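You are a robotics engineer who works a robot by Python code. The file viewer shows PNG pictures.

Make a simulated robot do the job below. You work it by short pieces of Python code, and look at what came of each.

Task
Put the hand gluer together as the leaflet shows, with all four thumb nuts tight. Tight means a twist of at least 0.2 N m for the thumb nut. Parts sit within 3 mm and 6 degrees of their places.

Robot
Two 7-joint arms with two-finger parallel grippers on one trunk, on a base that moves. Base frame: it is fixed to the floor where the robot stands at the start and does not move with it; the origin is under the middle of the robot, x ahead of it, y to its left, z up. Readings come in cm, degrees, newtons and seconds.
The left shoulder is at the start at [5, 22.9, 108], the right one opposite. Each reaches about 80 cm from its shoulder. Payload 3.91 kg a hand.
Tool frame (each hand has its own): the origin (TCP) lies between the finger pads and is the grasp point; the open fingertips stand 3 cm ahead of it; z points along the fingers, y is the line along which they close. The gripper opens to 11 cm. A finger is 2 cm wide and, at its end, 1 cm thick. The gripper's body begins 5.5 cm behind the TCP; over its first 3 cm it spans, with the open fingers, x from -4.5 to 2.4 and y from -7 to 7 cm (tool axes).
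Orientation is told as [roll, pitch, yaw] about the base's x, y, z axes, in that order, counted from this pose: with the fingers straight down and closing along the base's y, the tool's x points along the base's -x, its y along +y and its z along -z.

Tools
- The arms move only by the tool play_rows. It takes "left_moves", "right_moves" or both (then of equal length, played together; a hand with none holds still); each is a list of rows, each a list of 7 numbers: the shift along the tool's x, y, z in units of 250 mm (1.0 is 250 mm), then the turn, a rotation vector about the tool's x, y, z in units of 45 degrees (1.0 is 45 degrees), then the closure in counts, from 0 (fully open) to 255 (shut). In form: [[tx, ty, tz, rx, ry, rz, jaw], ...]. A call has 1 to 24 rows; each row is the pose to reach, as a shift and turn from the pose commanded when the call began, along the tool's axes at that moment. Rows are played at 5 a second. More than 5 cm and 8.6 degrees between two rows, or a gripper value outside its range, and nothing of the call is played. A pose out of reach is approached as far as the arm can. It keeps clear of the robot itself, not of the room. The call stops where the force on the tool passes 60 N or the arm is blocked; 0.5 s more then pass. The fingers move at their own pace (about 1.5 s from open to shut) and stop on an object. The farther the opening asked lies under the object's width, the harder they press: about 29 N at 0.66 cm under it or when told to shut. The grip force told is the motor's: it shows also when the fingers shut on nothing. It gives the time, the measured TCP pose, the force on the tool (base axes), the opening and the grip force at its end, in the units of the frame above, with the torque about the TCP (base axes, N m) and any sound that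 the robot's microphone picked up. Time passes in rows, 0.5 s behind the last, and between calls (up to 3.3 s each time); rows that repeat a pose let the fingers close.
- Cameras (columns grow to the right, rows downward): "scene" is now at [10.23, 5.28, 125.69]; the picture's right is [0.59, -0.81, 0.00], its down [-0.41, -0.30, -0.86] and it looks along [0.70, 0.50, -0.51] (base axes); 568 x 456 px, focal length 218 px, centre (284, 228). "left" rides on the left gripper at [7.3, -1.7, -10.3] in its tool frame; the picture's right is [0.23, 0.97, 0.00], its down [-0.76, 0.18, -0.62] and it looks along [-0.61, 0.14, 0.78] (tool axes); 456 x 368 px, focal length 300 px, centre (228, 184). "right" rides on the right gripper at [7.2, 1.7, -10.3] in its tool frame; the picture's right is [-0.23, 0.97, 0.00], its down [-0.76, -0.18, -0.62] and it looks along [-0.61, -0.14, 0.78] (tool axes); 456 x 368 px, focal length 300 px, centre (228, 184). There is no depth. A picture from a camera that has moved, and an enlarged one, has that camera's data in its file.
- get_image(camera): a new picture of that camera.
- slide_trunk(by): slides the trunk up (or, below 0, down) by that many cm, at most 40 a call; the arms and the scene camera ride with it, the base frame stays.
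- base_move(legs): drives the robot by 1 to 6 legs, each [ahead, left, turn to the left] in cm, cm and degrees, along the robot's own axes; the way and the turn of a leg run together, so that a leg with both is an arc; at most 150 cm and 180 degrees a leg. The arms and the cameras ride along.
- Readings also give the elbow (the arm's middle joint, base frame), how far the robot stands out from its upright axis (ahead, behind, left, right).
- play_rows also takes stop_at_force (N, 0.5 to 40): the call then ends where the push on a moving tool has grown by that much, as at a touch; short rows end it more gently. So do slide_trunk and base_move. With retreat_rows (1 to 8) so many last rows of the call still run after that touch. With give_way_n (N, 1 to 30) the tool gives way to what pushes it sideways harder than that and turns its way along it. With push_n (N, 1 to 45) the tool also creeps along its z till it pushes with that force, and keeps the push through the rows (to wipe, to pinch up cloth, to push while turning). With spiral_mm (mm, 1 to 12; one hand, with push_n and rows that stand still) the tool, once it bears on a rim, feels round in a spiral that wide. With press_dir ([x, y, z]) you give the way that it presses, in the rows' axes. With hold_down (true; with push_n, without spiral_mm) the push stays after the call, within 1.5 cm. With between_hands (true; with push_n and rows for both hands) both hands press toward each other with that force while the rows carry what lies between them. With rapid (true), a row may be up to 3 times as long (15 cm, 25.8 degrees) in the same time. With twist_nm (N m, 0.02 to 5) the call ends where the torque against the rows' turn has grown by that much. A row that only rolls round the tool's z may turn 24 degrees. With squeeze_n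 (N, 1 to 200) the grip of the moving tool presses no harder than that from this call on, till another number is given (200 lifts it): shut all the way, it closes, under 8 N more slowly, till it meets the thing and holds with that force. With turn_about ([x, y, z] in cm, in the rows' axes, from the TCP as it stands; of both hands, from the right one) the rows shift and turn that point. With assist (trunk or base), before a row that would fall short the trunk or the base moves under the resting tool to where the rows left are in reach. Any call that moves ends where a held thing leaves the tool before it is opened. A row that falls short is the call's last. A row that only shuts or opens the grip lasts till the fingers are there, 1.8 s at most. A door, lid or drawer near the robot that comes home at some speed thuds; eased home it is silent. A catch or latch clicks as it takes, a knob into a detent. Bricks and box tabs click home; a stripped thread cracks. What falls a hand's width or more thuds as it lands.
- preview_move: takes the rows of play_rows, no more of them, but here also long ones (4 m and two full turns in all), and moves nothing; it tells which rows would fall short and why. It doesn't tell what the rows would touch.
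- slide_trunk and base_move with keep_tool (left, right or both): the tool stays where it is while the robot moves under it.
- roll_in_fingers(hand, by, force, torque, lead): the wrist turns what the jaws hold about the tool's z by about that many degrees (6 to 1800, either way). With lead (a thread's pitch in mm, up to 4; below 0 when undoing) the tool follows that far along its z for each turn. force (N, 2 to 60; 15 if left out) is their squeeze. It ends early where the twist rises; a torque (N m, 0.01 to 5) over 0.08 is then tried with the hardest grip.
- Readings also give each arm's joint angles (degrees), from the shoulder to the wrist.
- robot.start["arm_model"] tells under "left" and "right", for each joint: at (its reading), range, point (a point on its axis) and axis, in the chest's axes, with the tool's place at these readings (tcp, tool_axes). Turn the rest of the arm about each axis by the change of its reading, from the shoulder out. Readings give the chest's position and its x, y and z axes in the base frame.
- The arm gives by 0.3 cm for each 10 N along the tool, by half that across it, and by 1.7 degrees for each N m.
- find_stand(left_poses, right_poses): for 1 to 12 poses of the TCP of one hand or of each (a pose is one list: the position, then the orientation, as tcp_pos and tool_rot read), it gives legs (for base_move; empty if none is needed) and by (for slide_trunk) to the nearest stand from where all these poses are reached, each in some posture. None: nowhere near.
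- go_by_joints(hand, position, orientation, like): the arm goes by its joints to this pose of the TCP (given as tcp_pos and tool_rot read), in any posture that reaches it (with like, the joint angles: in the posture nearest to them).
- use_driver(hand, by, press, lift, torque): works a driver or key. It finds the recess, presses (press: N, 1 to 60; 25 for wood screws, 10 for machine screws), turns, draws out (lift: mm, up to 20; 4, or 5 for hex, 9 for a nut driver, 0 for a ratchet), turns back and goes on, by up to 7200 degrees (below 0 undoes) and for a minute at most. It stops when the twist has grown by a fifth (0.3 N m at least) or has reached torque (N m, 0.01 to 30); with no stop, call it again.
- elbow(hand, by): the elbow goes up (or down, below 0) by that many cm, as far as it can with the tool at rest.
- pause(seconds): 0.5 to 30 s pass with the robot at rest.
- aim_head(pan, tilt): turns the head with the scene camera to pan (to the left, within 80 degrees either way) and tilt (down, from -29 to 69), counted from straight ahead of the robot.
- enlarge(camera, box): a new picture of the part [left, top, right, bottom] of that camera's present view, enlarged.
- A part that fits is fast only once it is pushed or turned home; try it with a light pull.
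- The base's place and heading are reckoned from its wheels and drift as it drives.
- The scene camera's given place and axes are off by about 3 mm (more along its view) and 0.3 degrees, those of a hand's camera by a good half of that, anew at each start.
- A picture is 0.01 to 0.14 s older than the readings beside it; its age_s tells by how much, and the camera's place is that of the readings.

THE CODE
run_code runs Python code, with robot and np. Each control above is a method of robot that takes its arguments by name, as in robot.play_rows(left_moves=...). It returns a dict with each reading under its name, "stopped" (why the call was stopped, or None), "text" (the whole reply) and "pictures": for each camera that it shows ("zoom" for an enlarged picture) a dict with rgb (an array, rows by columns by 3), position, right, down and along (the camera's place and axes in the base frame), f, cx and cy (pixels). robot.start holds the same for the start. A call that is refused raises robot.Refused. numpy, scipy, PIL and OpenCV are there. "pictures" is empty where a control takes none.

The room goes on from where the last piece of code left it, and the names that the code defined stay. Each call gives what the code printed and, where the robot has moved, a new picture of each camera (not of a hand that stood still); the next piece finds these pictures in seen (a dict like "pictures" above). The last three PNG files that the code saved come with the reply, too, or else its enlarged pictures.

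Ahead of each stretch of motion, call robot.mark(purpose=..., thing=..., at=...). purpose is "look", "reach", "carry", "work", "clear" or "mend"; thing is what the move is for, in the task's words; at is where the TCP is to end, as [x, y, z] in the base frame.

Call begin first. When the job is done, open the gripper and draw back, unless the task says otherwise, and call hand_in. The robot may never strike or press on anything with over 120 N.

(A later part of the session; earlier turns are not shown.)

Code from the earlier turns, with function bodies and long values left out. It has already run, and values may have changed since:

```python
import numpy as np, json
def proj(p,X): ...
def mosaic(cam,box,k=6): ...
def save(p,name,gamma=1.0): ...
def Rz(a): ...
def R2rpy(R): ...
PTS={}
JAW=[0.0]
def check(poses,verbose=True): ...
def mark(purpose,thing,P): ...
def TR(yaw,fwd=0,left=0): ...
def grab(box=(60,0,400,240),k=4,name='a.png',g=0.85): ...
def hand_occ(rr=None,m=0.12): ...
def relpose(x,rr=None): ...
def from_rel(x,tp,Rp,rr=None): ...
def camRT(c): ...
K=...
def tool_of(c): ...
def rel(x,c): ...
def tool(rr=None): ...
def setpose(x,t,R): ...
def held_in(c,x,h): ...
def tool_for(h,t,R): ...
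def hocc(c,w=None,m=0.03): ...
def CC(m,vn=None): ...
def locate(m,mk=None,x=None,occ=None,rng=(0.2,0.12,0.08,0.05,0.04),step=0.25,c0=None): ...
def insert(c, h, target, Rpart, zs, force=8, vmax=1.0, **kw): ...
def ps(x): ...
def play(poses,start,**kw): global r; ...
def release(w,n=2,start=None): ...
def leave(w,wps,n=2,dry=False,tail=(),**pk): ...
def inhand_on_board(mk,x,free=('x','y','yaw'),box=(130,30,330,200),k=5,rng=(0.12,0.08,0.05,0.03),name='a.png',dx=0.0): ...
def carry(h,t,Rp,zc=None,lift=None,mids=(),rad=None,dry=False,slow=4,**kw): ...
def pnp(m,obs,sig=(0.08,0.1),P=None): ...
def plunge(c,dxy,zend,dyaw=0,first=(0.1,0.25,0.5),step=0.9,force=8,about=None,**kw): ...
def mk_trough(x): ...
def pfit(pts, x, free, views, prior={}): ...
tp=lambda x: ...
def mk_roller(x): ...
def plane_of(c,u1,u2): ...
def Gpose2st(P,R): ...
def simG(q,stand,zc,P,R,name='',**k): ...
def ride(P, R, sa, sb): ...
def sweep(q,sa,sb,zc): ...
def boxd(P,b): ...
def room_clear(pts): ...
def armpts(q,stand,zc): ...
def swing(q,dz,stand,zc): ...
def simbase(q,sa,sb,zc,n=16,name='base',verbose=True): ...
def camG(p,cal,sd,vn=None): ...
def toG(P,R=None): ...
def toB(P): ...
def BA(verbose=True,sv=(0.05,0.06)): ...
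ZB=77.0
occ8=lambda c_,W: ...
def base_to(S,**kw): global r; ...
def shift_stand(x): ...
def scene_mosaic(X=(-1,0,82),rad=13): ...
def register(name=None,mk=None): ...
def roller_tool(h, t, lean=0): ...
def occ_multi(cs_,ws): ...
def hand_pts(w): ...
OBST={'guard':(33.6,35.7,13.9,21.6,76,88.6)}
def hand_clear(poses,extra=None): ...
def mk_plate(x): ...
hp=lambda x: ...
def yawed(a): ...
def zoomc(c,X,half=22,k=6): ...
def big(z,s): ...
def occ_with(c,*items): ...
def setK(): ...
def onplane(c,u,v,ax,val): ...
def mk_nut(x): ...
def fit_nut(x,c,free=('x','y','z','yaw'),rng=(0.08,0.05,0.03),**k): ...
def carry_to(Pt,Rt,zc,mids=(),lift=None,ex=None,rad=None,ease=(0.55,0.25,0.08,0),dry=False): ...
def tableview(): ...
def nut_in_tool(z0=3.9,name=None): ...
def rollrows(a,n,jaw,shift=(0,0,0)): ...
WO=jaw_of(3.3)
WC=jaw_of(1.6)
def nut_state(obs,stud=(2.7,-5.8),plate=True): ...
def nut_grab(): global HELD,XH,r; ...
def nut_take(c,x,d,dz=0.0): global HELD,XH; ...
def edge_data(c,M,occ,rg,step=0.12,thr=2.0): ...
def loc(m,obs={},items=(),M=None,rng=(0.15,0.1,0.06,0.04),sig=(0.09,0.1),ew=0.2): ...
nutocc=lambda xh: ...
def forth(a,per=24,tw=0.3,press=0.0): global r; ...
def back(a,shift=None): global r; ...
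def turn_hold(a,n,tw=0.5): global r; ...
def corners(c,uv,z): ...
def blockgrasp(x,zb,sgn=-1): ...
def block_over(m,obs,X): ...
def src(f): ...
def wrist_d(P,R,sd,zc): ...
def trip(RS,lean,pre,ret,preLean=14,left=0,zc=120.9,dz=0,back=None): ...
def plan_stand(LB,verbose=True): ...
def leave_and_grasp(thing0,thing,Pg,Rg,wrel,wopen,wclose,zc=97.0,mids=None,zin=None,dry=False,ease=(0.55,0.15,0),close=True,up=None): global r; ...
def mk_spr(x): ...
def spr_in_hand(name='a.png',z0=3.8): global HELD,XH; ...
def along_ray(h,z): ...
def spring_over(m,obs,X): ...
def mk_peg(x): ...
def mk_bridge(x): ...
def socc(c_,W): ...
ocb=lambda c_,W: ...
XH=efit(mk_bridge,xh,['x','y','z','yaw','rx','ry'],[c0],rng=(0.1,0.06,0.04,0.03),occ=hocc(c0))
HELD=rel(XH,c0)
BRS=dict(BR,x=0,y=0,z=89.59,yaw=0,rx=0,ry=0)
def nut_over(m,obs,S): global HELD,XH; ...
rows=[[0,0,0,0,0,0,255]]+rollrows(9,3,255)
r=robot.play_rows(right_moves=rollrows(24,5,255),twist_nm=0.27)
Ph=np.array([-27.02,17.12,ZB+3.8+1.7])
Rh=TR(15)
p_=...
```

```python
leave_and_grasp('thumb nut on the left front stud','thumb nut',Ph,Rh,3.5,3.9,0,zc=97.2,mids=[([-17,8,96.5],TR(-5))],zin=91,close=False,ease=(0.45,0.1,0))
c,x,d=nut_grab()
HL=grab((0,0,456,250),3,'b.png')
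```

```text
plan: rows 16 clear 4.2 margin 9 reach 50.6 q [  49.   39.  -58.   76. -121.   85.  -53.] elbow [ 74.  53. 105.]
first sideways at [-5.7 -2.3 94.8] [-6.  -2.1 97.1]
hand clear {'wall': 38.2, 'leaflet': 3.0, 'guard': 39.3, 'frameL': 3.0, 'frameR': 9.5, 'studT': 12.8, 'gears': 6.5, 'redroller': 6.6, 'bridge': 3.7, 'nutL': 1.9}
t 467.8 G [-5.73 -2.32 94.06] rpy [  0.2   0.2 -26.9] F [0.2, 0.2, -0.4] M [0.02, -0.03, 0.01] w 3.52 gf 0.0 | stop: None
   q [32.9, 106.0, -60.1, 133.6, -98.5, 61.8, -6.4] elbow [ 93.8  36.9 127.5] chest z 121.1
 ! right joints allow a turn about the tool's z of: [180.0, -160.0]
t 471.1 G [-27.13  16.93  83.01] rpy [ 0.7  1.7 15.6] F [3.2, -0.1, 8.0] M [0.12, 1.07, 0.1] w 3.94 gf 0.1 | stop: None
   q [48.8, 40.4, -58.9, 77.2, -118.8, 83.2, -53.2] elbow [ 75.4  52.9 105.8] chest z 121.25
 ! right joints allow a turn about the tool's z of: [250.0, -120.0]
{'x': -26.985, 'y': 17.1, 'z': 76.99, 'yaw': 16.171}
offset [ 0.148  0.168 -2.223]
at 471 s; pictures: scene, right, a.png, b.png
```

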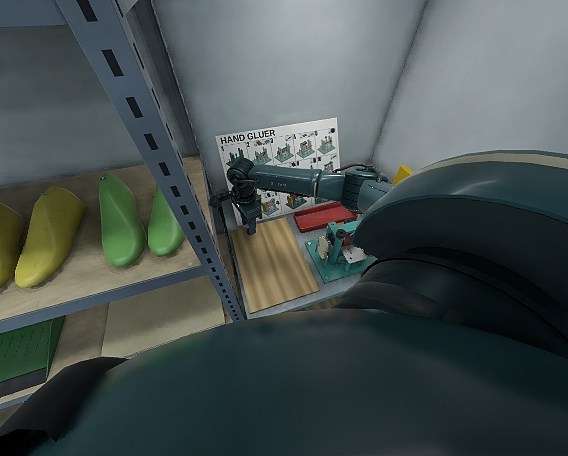

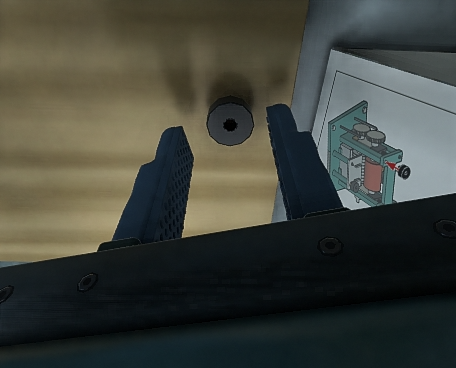

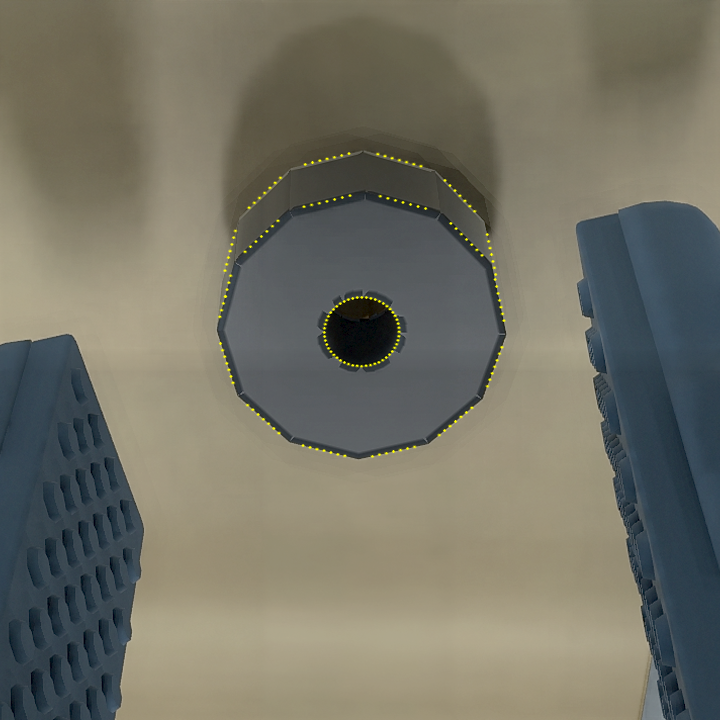

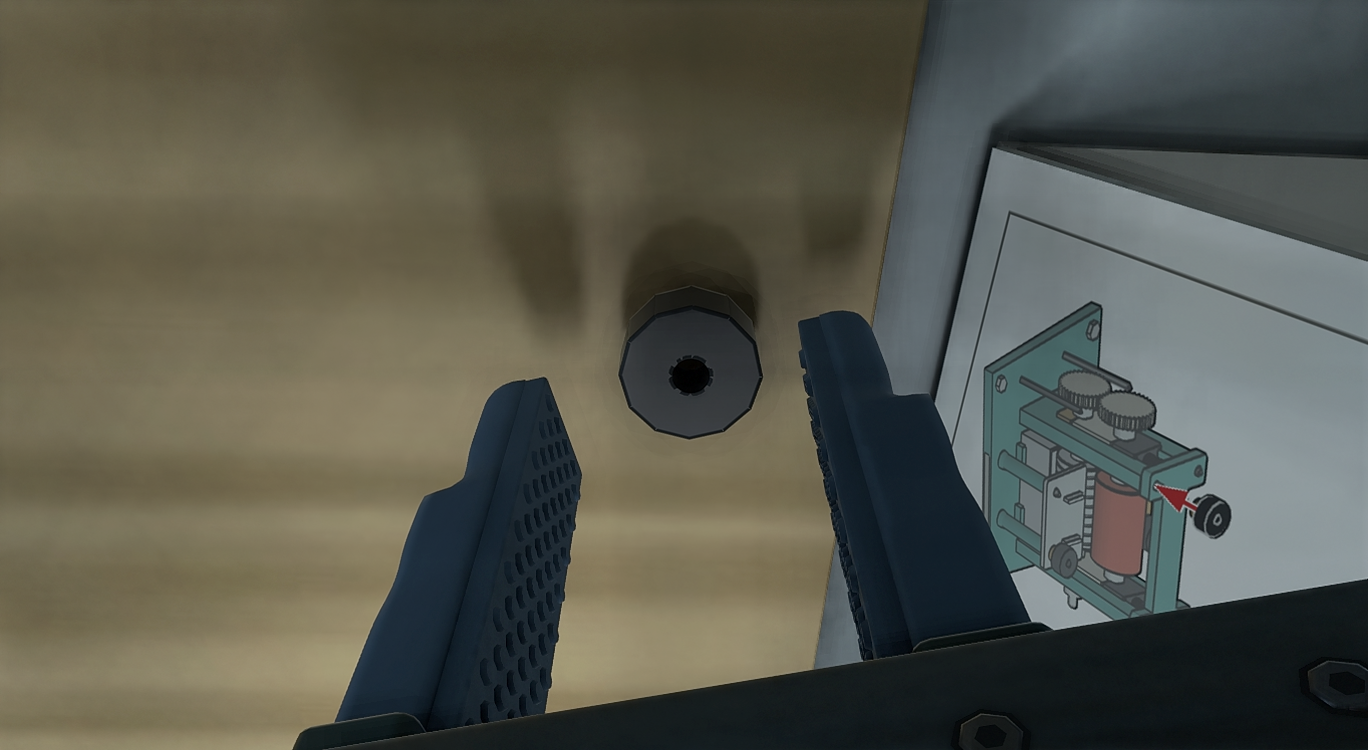

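```python
Z=mosaic('scene',[180,150,290,270],7); save(Z,'a.png',0.6); cZ=CC(Z)
P,R=tool(); print(P,R2rpy(R)); cam=P+R@K['o']; print('camera',cam,proj(cZ,cam))
print(cZ['position'])
```

```text
[-27.13309259  16.93211811  83.01335092] [ 0.71900595  1.71556149 15.58149511]
camera [-34.09304606  16.57983358  93.51013994] [279.36516902 382.13681835]
[-31.52962422 -31.00111065 136.19571231]
at 471 s; pictures: a.png
```

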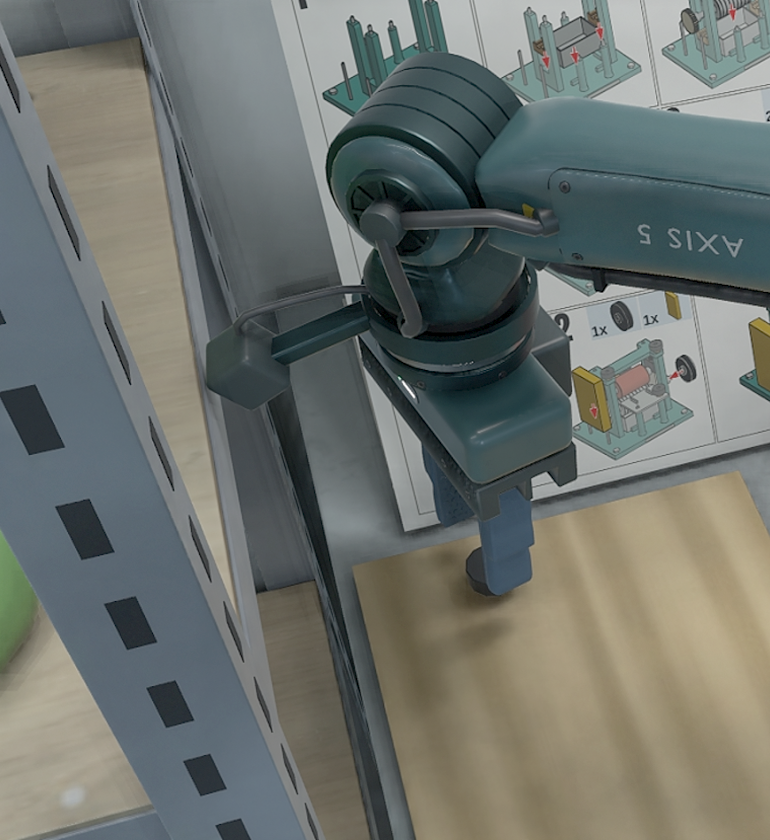

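```python
OBST['rack']=(-60,-36.8,-3,43,60,200)
mark('mend','thumb nut',Ph)
up=Ph+[0.5,0,1.4]; R2_=TR(76)
poses=[(up,Rh,JAW[0])]+[(up,TR(a),JAW[0]) for a in (31,53,72)]+[(Ph+[0.15,0,0.7],R2_,JAW[0]),(Ph+[0,0,0.15],R2_,JAW[0]),(Ph,R2_,JAW[0])]
check(poses); hand_clear(poses[3:]+[(Ph-[0,0,1.8],R2_,WO)])
play(poses,(Ph,Rh))
c,x,d=nut_grab()
Z=mosaic('scene',[180,150,290,270],7); save(Z,'b.png',0.6)
```

```text
plan: rows 7 clear 15.3 margin 29 reach 50.6 q [  53.   41.  -67.   76. -116.   81. -112.] elbow [ 75.  54. 107.]
hand clear {'wall': 58.2, 'leaflet': 3.6, 'guard': 53.8, 'frameL': 18.1, 'frameR': 28.6, 'studT': 30.7, 'gears': 16.6, 'redroller': 21.4, 'bridge': 17.8, 'nutL': 20.2, 'rack': 3.5}
t 472.9 G [-27.36  16.88  82.61] rpy [ 0.1 -0.2 76.3] F [0.2, 0.0, 0.5] M [-0.03, 0.02, 0.0] w 3.94 gf 0.1 | stop: None
   q [53.6, 41.2, -67.8, 76.2, -115.3, 80.6, -111.5] elbow [ 75.1  54.1 107.2] chest z 121.13
 ! right joints allow a turn about the tool's z of: [310.0, -60.0]
{'x': -27.222, 'y': 17.081, 'z': 77.101, 'yaw': 16.193}
offset [ 0.137  0.206 -1.71 ]
at 473 s; pictures: scene, right, a.png, b.png
```

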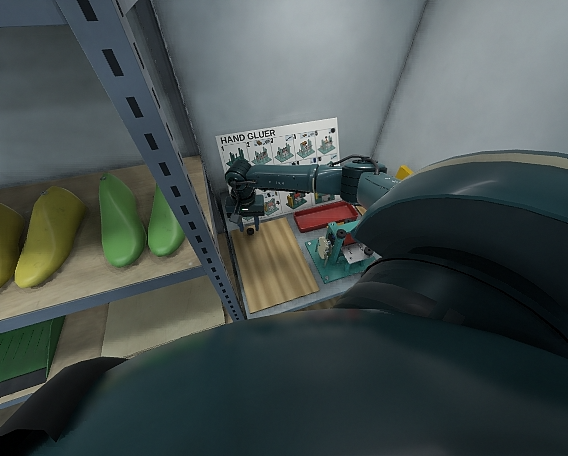

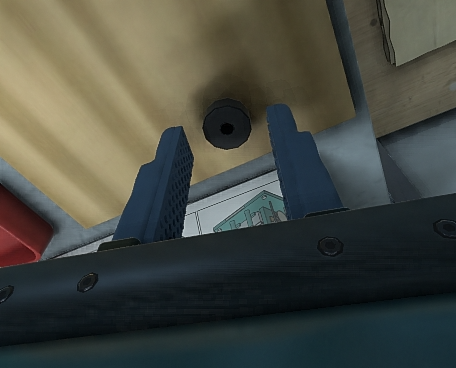

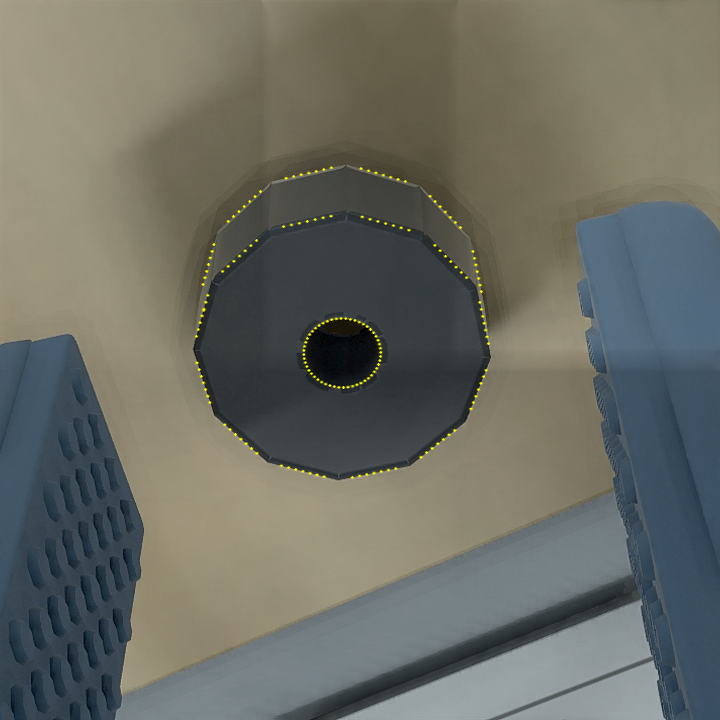

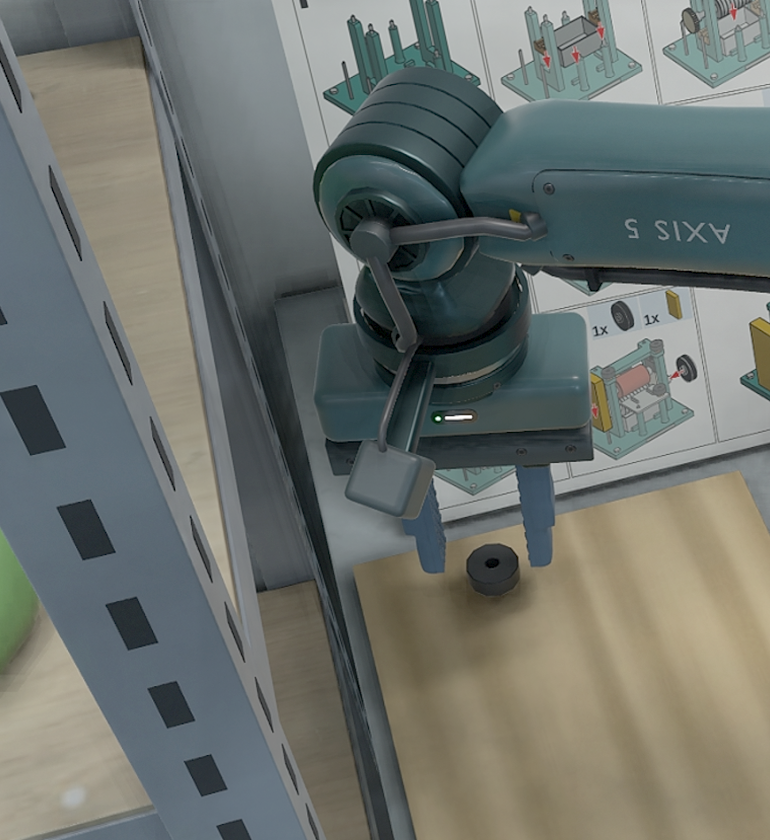

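```python
mark('reach','thumb nut',Ph-[0,0,1.7])
nut_take(c,x,d)
Rt=TR(76); Pt=np.array([5.8,-2.3,92.0])-Rt@HELD[0]
mark('carry','thumb nut',Pt-[0,0,1.35])
carry_to(Pt,Rt,98.0,lift=7,mids=[([-13,8.5,98],Rt)],ex=[[0,0,3.9]])
m=grab((40,0,420,240),4,'a.png')
```

```text
t 474.5 G [-27.04  17.1   80.87] rpy [ 0.1  0.4 76.2] F [-0.4, 0.5, 0.5] M [0.01, 0.0, 0.01] w 2.48 gf 25.5 | stop: None
   q [52.8, 40.0, -68.2, 73.0, -115.3, 78.6, -113.2] elbow [ 74.8  54.1 106.8] chest z 121.13
 ! right joints allow a turn about the tool's z of: [310.0, -60.0]
{'x': -27.053, 'y': 17.068, 'z': 76.989, 'yaw': 16.16}
in hand [0.009 0.005 3.883]
plan: rows 18 clear 3.3 margin 20 reach 51.0 q [  48.  120.  -78.  123.  -86.   58. -139.] elbow [ 94.  30. 131.]
hand clear {'wall': 26.0, 'leaflet': 4.2, 'guard': 30.3, 'frameL': 3.2, 'frameR': 2.9, 'studT': 10.7, 'gears': 7.2, 'redroller': 6.6, 'bridge': 3.6, 'nutL': 3.9, 'rack': 3.5}
target [ 5.81 -2.29 95.88] [ 0.  0. 76.]
t 478.4 G [ 5.72 -2.13 95.86] rpy [-0.2 -0.3 76.3] F [0.4, -0.3, 0.1] M [-0.02, 0.02, 0.01] w 2.48 gf 25.4 | stop: None
   q [46.9, 119.8, -77.3, 123.1, -86.5, 57.6, -138.6] elbow [ 94.3  29.6 131.1] chest z 121.09
 ! right joints allow a turn about the tool's z of: [310.0, -30.0]
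at 478 s; pictures: scene, right, a.png
```

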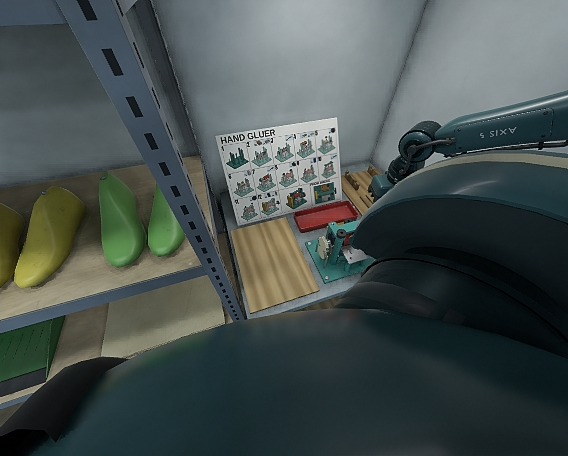

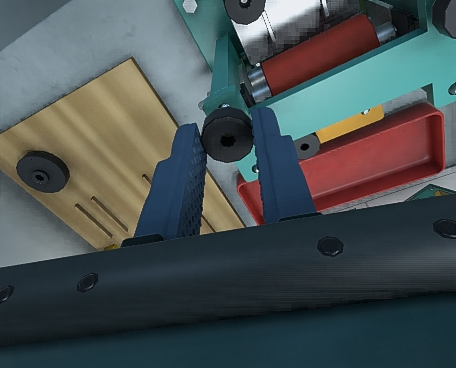

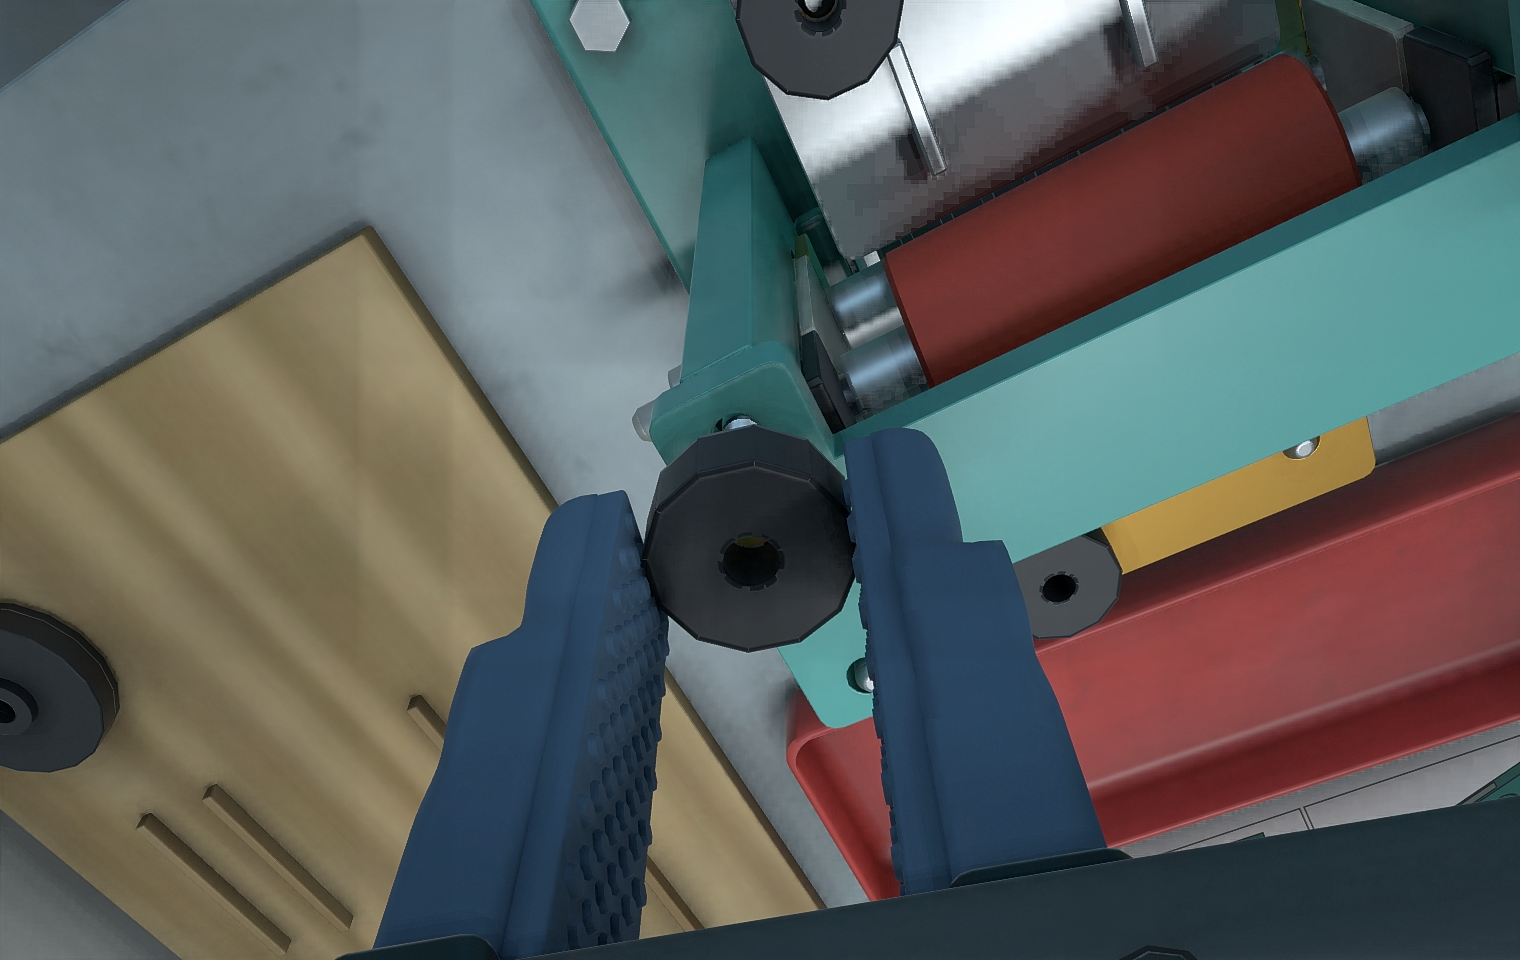

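```python
c,x2=nut_over(m,{'nC':(1059,588),'cL':(1305,448),'boltFR':(599,24),'nT':(817,7),'fBR':(872,683)},(5.8,-2.3))
Z=mosaic('right',[0,130,90,215],9); c18=dict(c,rgb=Z['rgb'],f=Z['f'],cx=Z['cx'],cy=Z['cy']); save(c18,'b.png',0.6)
```

```text
loc [ 0.07 -0.04 -0.08  0.12 -0.24  0.1 ] edges 344 med 0.61 {'nC': [0.4, 1.5], 'cL': [-1.2, 0.2], 'boltFR': [0.3, -1.8], 'nT': [0.9, 0.7], 'fBR': [1.2, -0.6]}
held {'x': 5.67, 'y': -2.22, 'z': 92.0, 'rx': 0.28, 'ry': -0.6}
{'x': 5.667, 'y': -2.224, 'yaw': 15.943}
[ 5.65 -2.22 95.88] [-0.3 -0.1 76.1]
at 478 s; pictures: a.png, b.png
```

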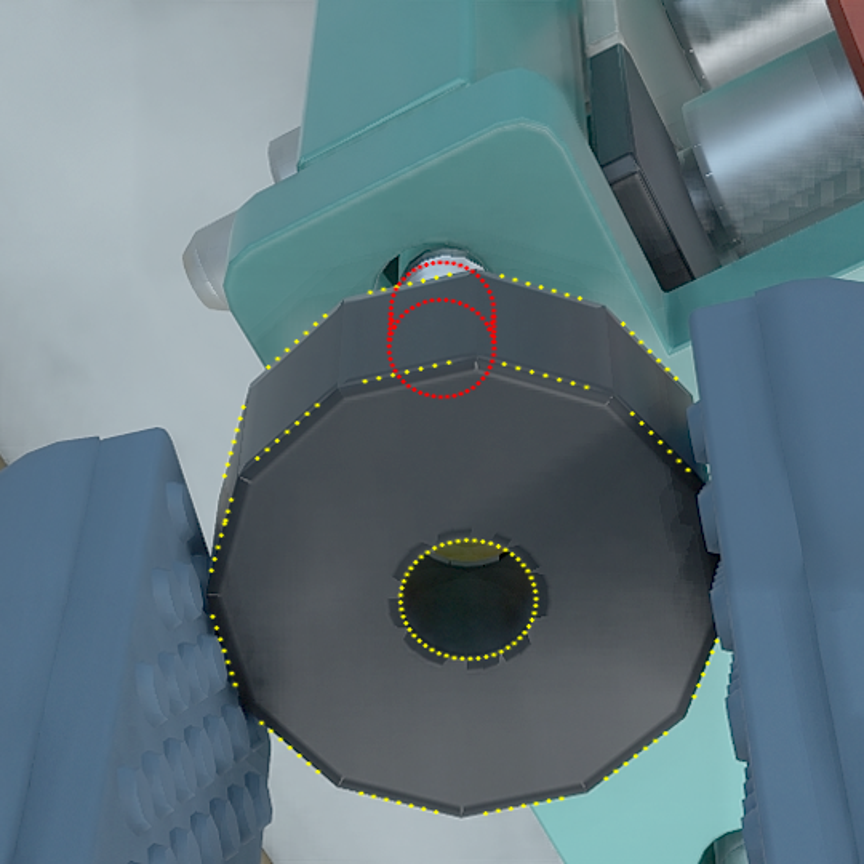

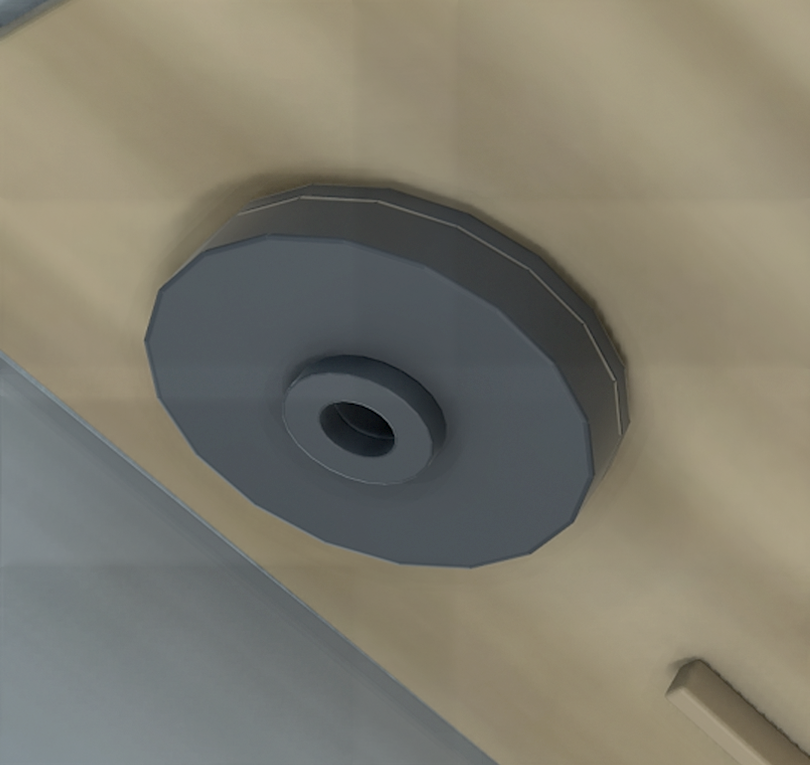

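```python
plunge(c,(0.125,-0.08),94.33,first=(0.1,0.28,0.5),step=0.22,force=3)
m=grab((40,0,420,240),4,'b.png')
c0=CC(m); print({n:proj(c0,PTS[n]).round(0) for n in ('nC','cL','boltFR','nT','fBR')})
c,x2=nut_over(m,{},(5.8,-2.3))
```

```text
plan: rows 8 clear 3.6 margin 21 reach 32.8 q [  46.  118.  -79.  123.  -88.   56. -137.] elbow [ 94.  30. 130.]
t 480.6 G [ 5.81 -2.3  94.8 ] rpy [-0.  -0.4 76.2] F [0.5, 0.3, 0.8] M [0.03, 0.04, 0.03] w 2.48 gf 24.7 | stop: stopped in row 8 (right hand): the force on the tool changed by as much as was asked; the commanded pose now lies on the row's line, as far along as the tool got
   q [46.2, 118.7, -78.9, 122.5, -87.8, 55.5, -138.1] elbow [ 94.2  30.3 130.4] chest z 121.09
 ! right joints allow a turn about the tool's z of: [310.0, -30.0]
 ! stopped in row 8 (right hand): the force on the tool changed by as much as was asked; the commanded pose now lies on the row's line, as far along as the tool got
{'nC': array([1075.,  616.]), 'cL': array([1327.,  471.]), 'boltFR': array([598.,  28.]), 'nT': array([830.,  17.]), 'fBR': array([888., 723.])}
loc [-0.01 -0.06  0.01  0.05 -0.01  0.03] edges 392 med 0.37 
held {'x': 5.8, 'y': -2.34, 'z': 90.86, 'rx': 0.62, 'ry': -0.43}
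{'x': 5.797, 'y': -2.344, 'yaw': 15.908}
[ 5.8  -2.35 94.74] [-0.  -0.3 76.2]
at 481 s; pictures: scene, right, b.png, a.png
```

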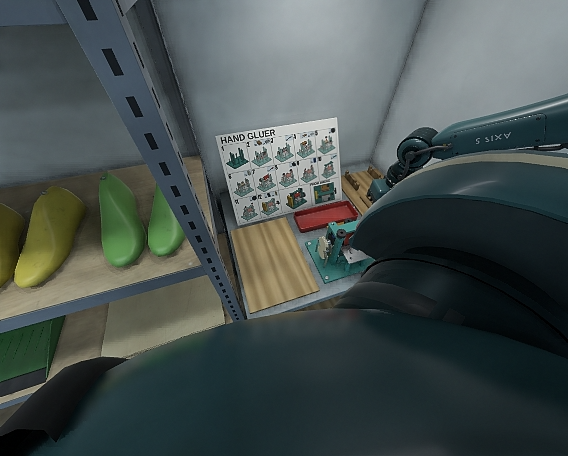

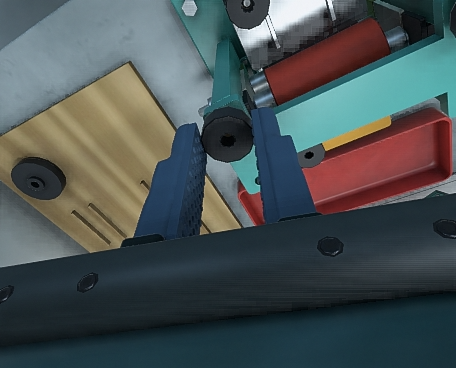

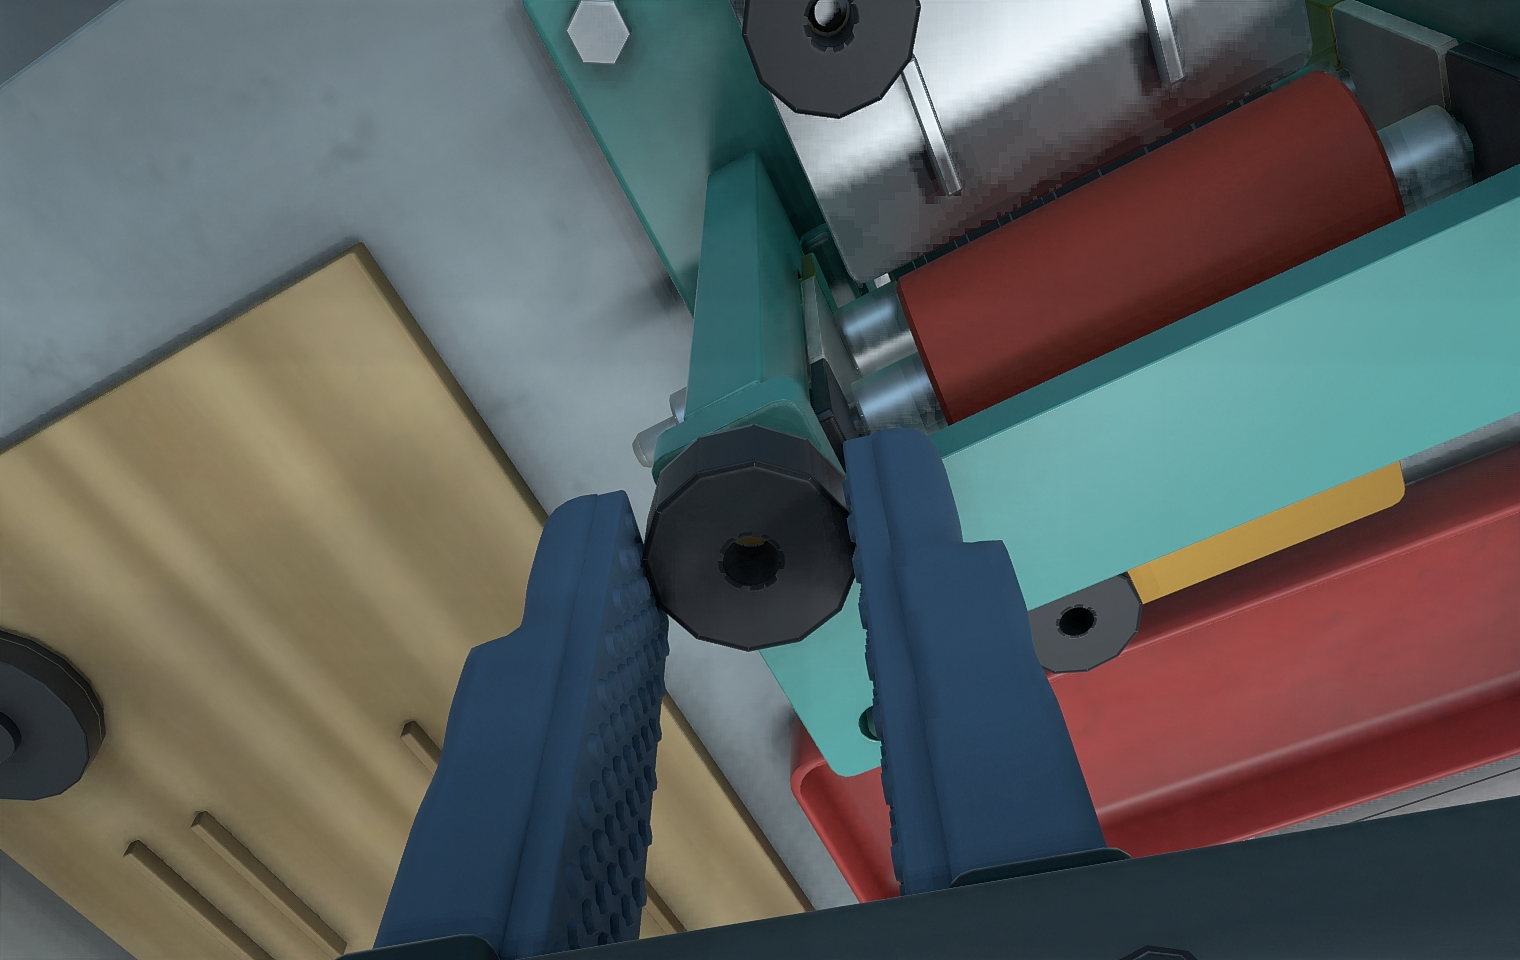

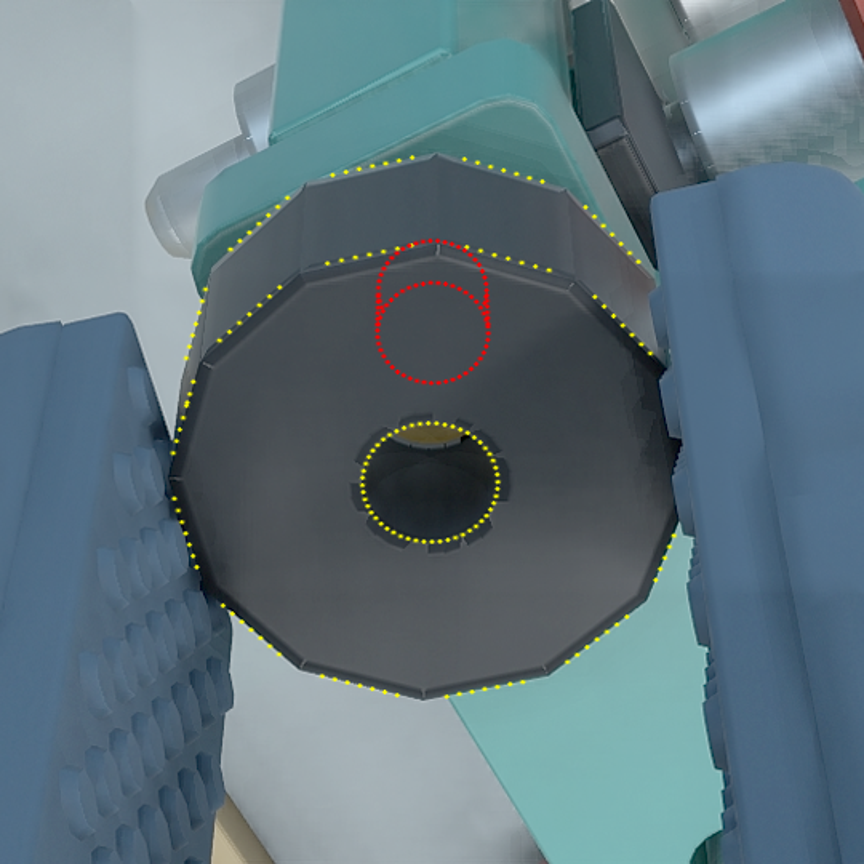

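```python
P,R=tool(); A3=269.8
c_=check([(P,Rz(-a)@R,WC) for a in np.linspace(0,A3,12)]); assert c_[0]>1
mark('work','thumb nut on the right front stud',P-[0,0,0.45])
tot4=forth(A3,press=0.2); print(r['right_joint angles'],r['right_elbow'])
m=grab((0,0,456,250),3,'a.png'); nut_in_tool(3.85)
```

```text
plan: rows 12 clear 3.7 margin 21 reach 32.9 q [ 41. 120. -75. 123. -85.  53. 131.] elbow [ 94.  31. 132.]
t 483.6 turned 270 F [-0.9, 2.7, 2.5] M [-0.01, 0.03, 0.01] w 2.48 z 94.6 | None
[41.2, 119.3, -76.0, 122.6, -86.4, 53.0, 131.8] [97.42, 15.13, 131.64]
{'x': 5.719, 'y': -2.356, 'z': 90.757, 'yaw': 16.405}
nut in tool [0.014 0.007 3.888] flats off 0.1
at 484 s; pictures: scene, right, a.png
```

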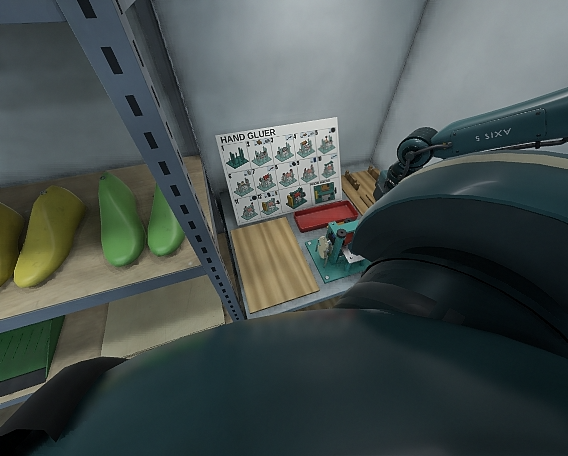

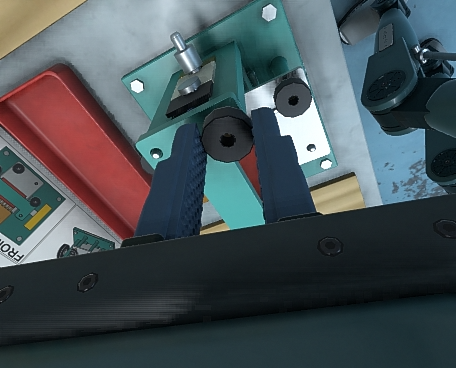

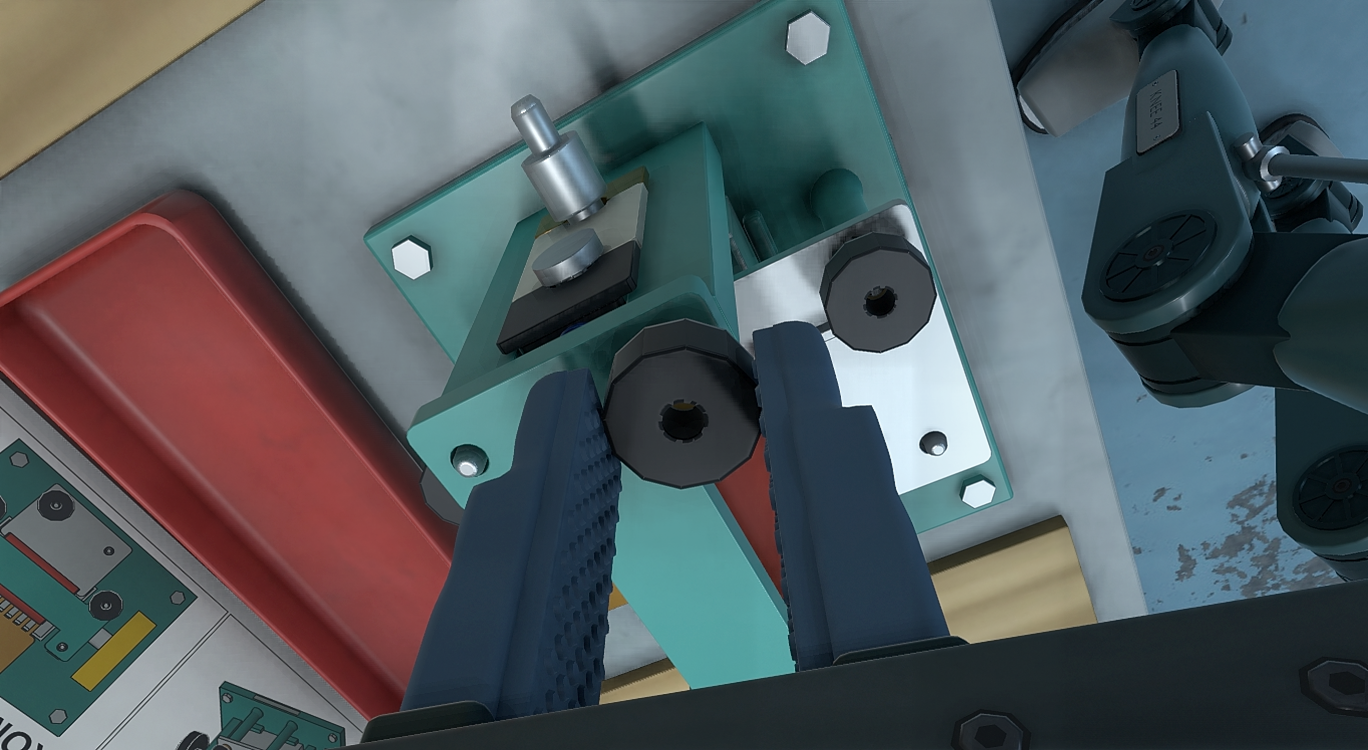

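```python
H19=m; c19=loc(m,{'fBR':(469,467),'boltFR':(808,37),'boltBR':(411,257),'nT':(880,301),'tL':(934,447),'boltFL':(978,492)},items=[nutocc(held_in(CC(m),XH,HELD)),(mk_bridge(BRS),BRS)])
z19=zoomc(c19,[8.5,0,81.4],32,10)
for i in range(4):
    back(A3); d=forth(A3,press=0.07); tot4+=d
    h,dy=nut_in_tool(3.85)
    if r['stopped'] or r['right_moment'][2]>0.12: break
print(tot4); m=grab((40,0,420,240),3,'a.png')
```

```text
loc [-0.09 -0.07 -0.06 -0.05 -0.04 -0.1 ] edges 753 med 0.51 {'fBR': [-0.1, -0.8], 'boltFR': [-0.6, 0.6], 'boltBR': [0.6, 0.4], 'nT': [0.1, 0.6], 'tL': [2.7, 0.1], 'boltFL': [-1.2, -0.4]}
t 490.9 turned 270 F [-3.2, 0.2, -0.1] M [0.07, -0.01, 0.0] w 2.48 z 94.41 | None
{'x': 5.768, 'y': -2.382, 'z': 90.508, 'yaw': 16.142}
nut in tool [-0.053  0.009  3.724] flats off -0.1
t 497.7 turned 270 F [-2.1, 1.5, 1.9] M [0.04, 0.12, 0.03] w 2.48 z 94.36 | None
{'x': 5.863, 'y': -2.332, 'z': 90.495, 'yaw': 16.469}
nut in tool [-0.     0.012  3.785] flats off 0.3
t 504.4 turned 270 F [-2.7, 2.8, 0.4] M [0.01, -0.01, 0.04] w 2.48 z 94.35 | None
{'x': 5.938, 'y': -2.313, 'z': 90.452, 'yaw': 16.603}
nut in tool [0.011 0.007 3.79 ] flats off 0.4
t 511.3 turned 270 F [-1.1, 0.7, 0.3] M [-0.01, 0.02, 0.0] w 2.48 z 94.27 | None
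{'x': 5.826, 'y': -2.293, 'z': 90.499, 'yaw': 16.76}
nut in tool [-0.028  0.005  3.748] flats off 0.4
1349.4999999999998
at 511 s; pictures: scene, right, a.png
```

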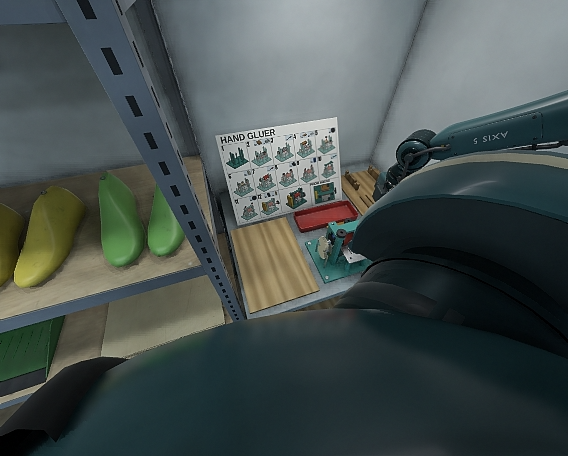

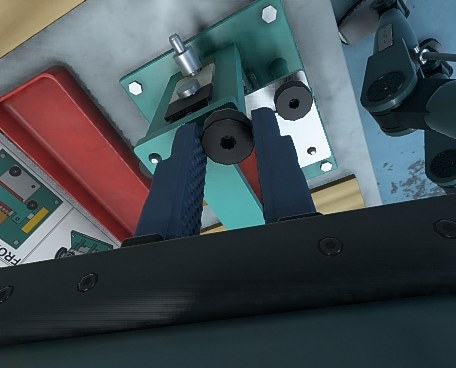

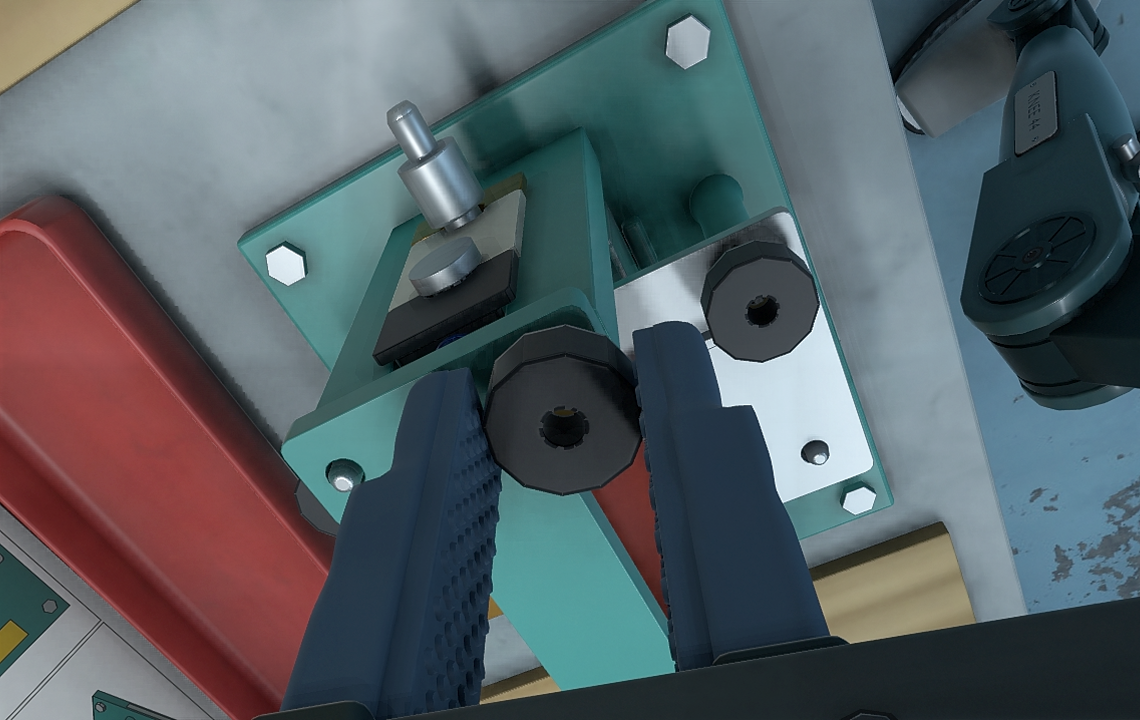

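```python
back(247.4); d=forth(247.4,per=16,tw=0.38,press=0.03); tot4+=d; nut_in_tool(3.78,'a.png'); print(tot4)
```

```text
t 520.1 turned 206 F [-0.2, 1.3, -0.4] M [0.03, 0.01, -0.25] w 2.31 z 94.27 | stopped in row 15 (right hand): the torque grew by the amount asked; the commanded pose is now the measured one
{'x': 5.845, 'y': -2.277, 'z': 90.402, 'yaw': 20.764}
nut in tool [-0.014  0.004  3.78 ] flats off -7.5
1554.9999999999998
at 520 s; pictures: scene, right, a.png
```

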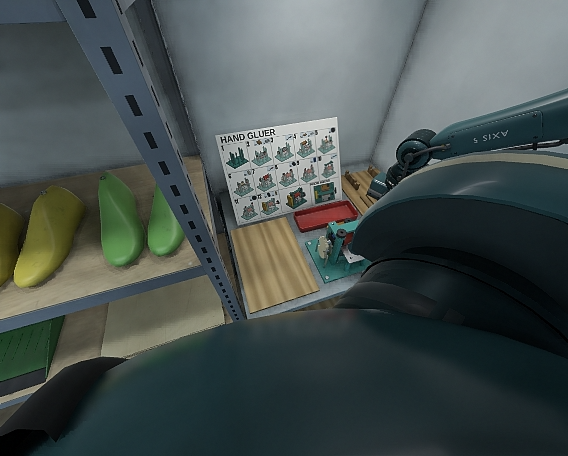

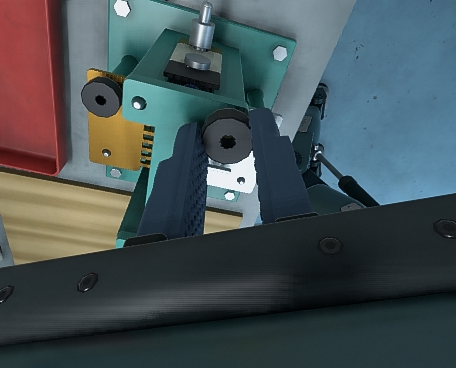

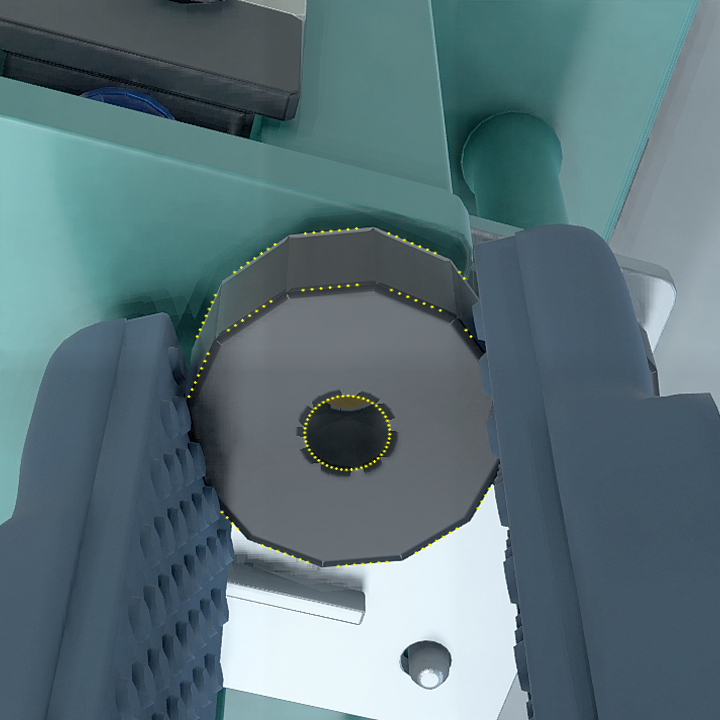

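```python
turn_hold(45,6,1.0); nut_in_tool(3.78,'a.png')
```

```text
t 522.6 [0.0, 0.1, 154.2] F [0.3, -0.1, -0.8] M [0.08, -0.03, 0.58] w 2.32 None
{'x': 5.697, 'y': -2.336, 'z': 90.414, 'yaw': 10.186}
nut in tool [0.009 0.009 3.782] flats off -4.9
at 523 s; pictures: scene, right, a.png
```

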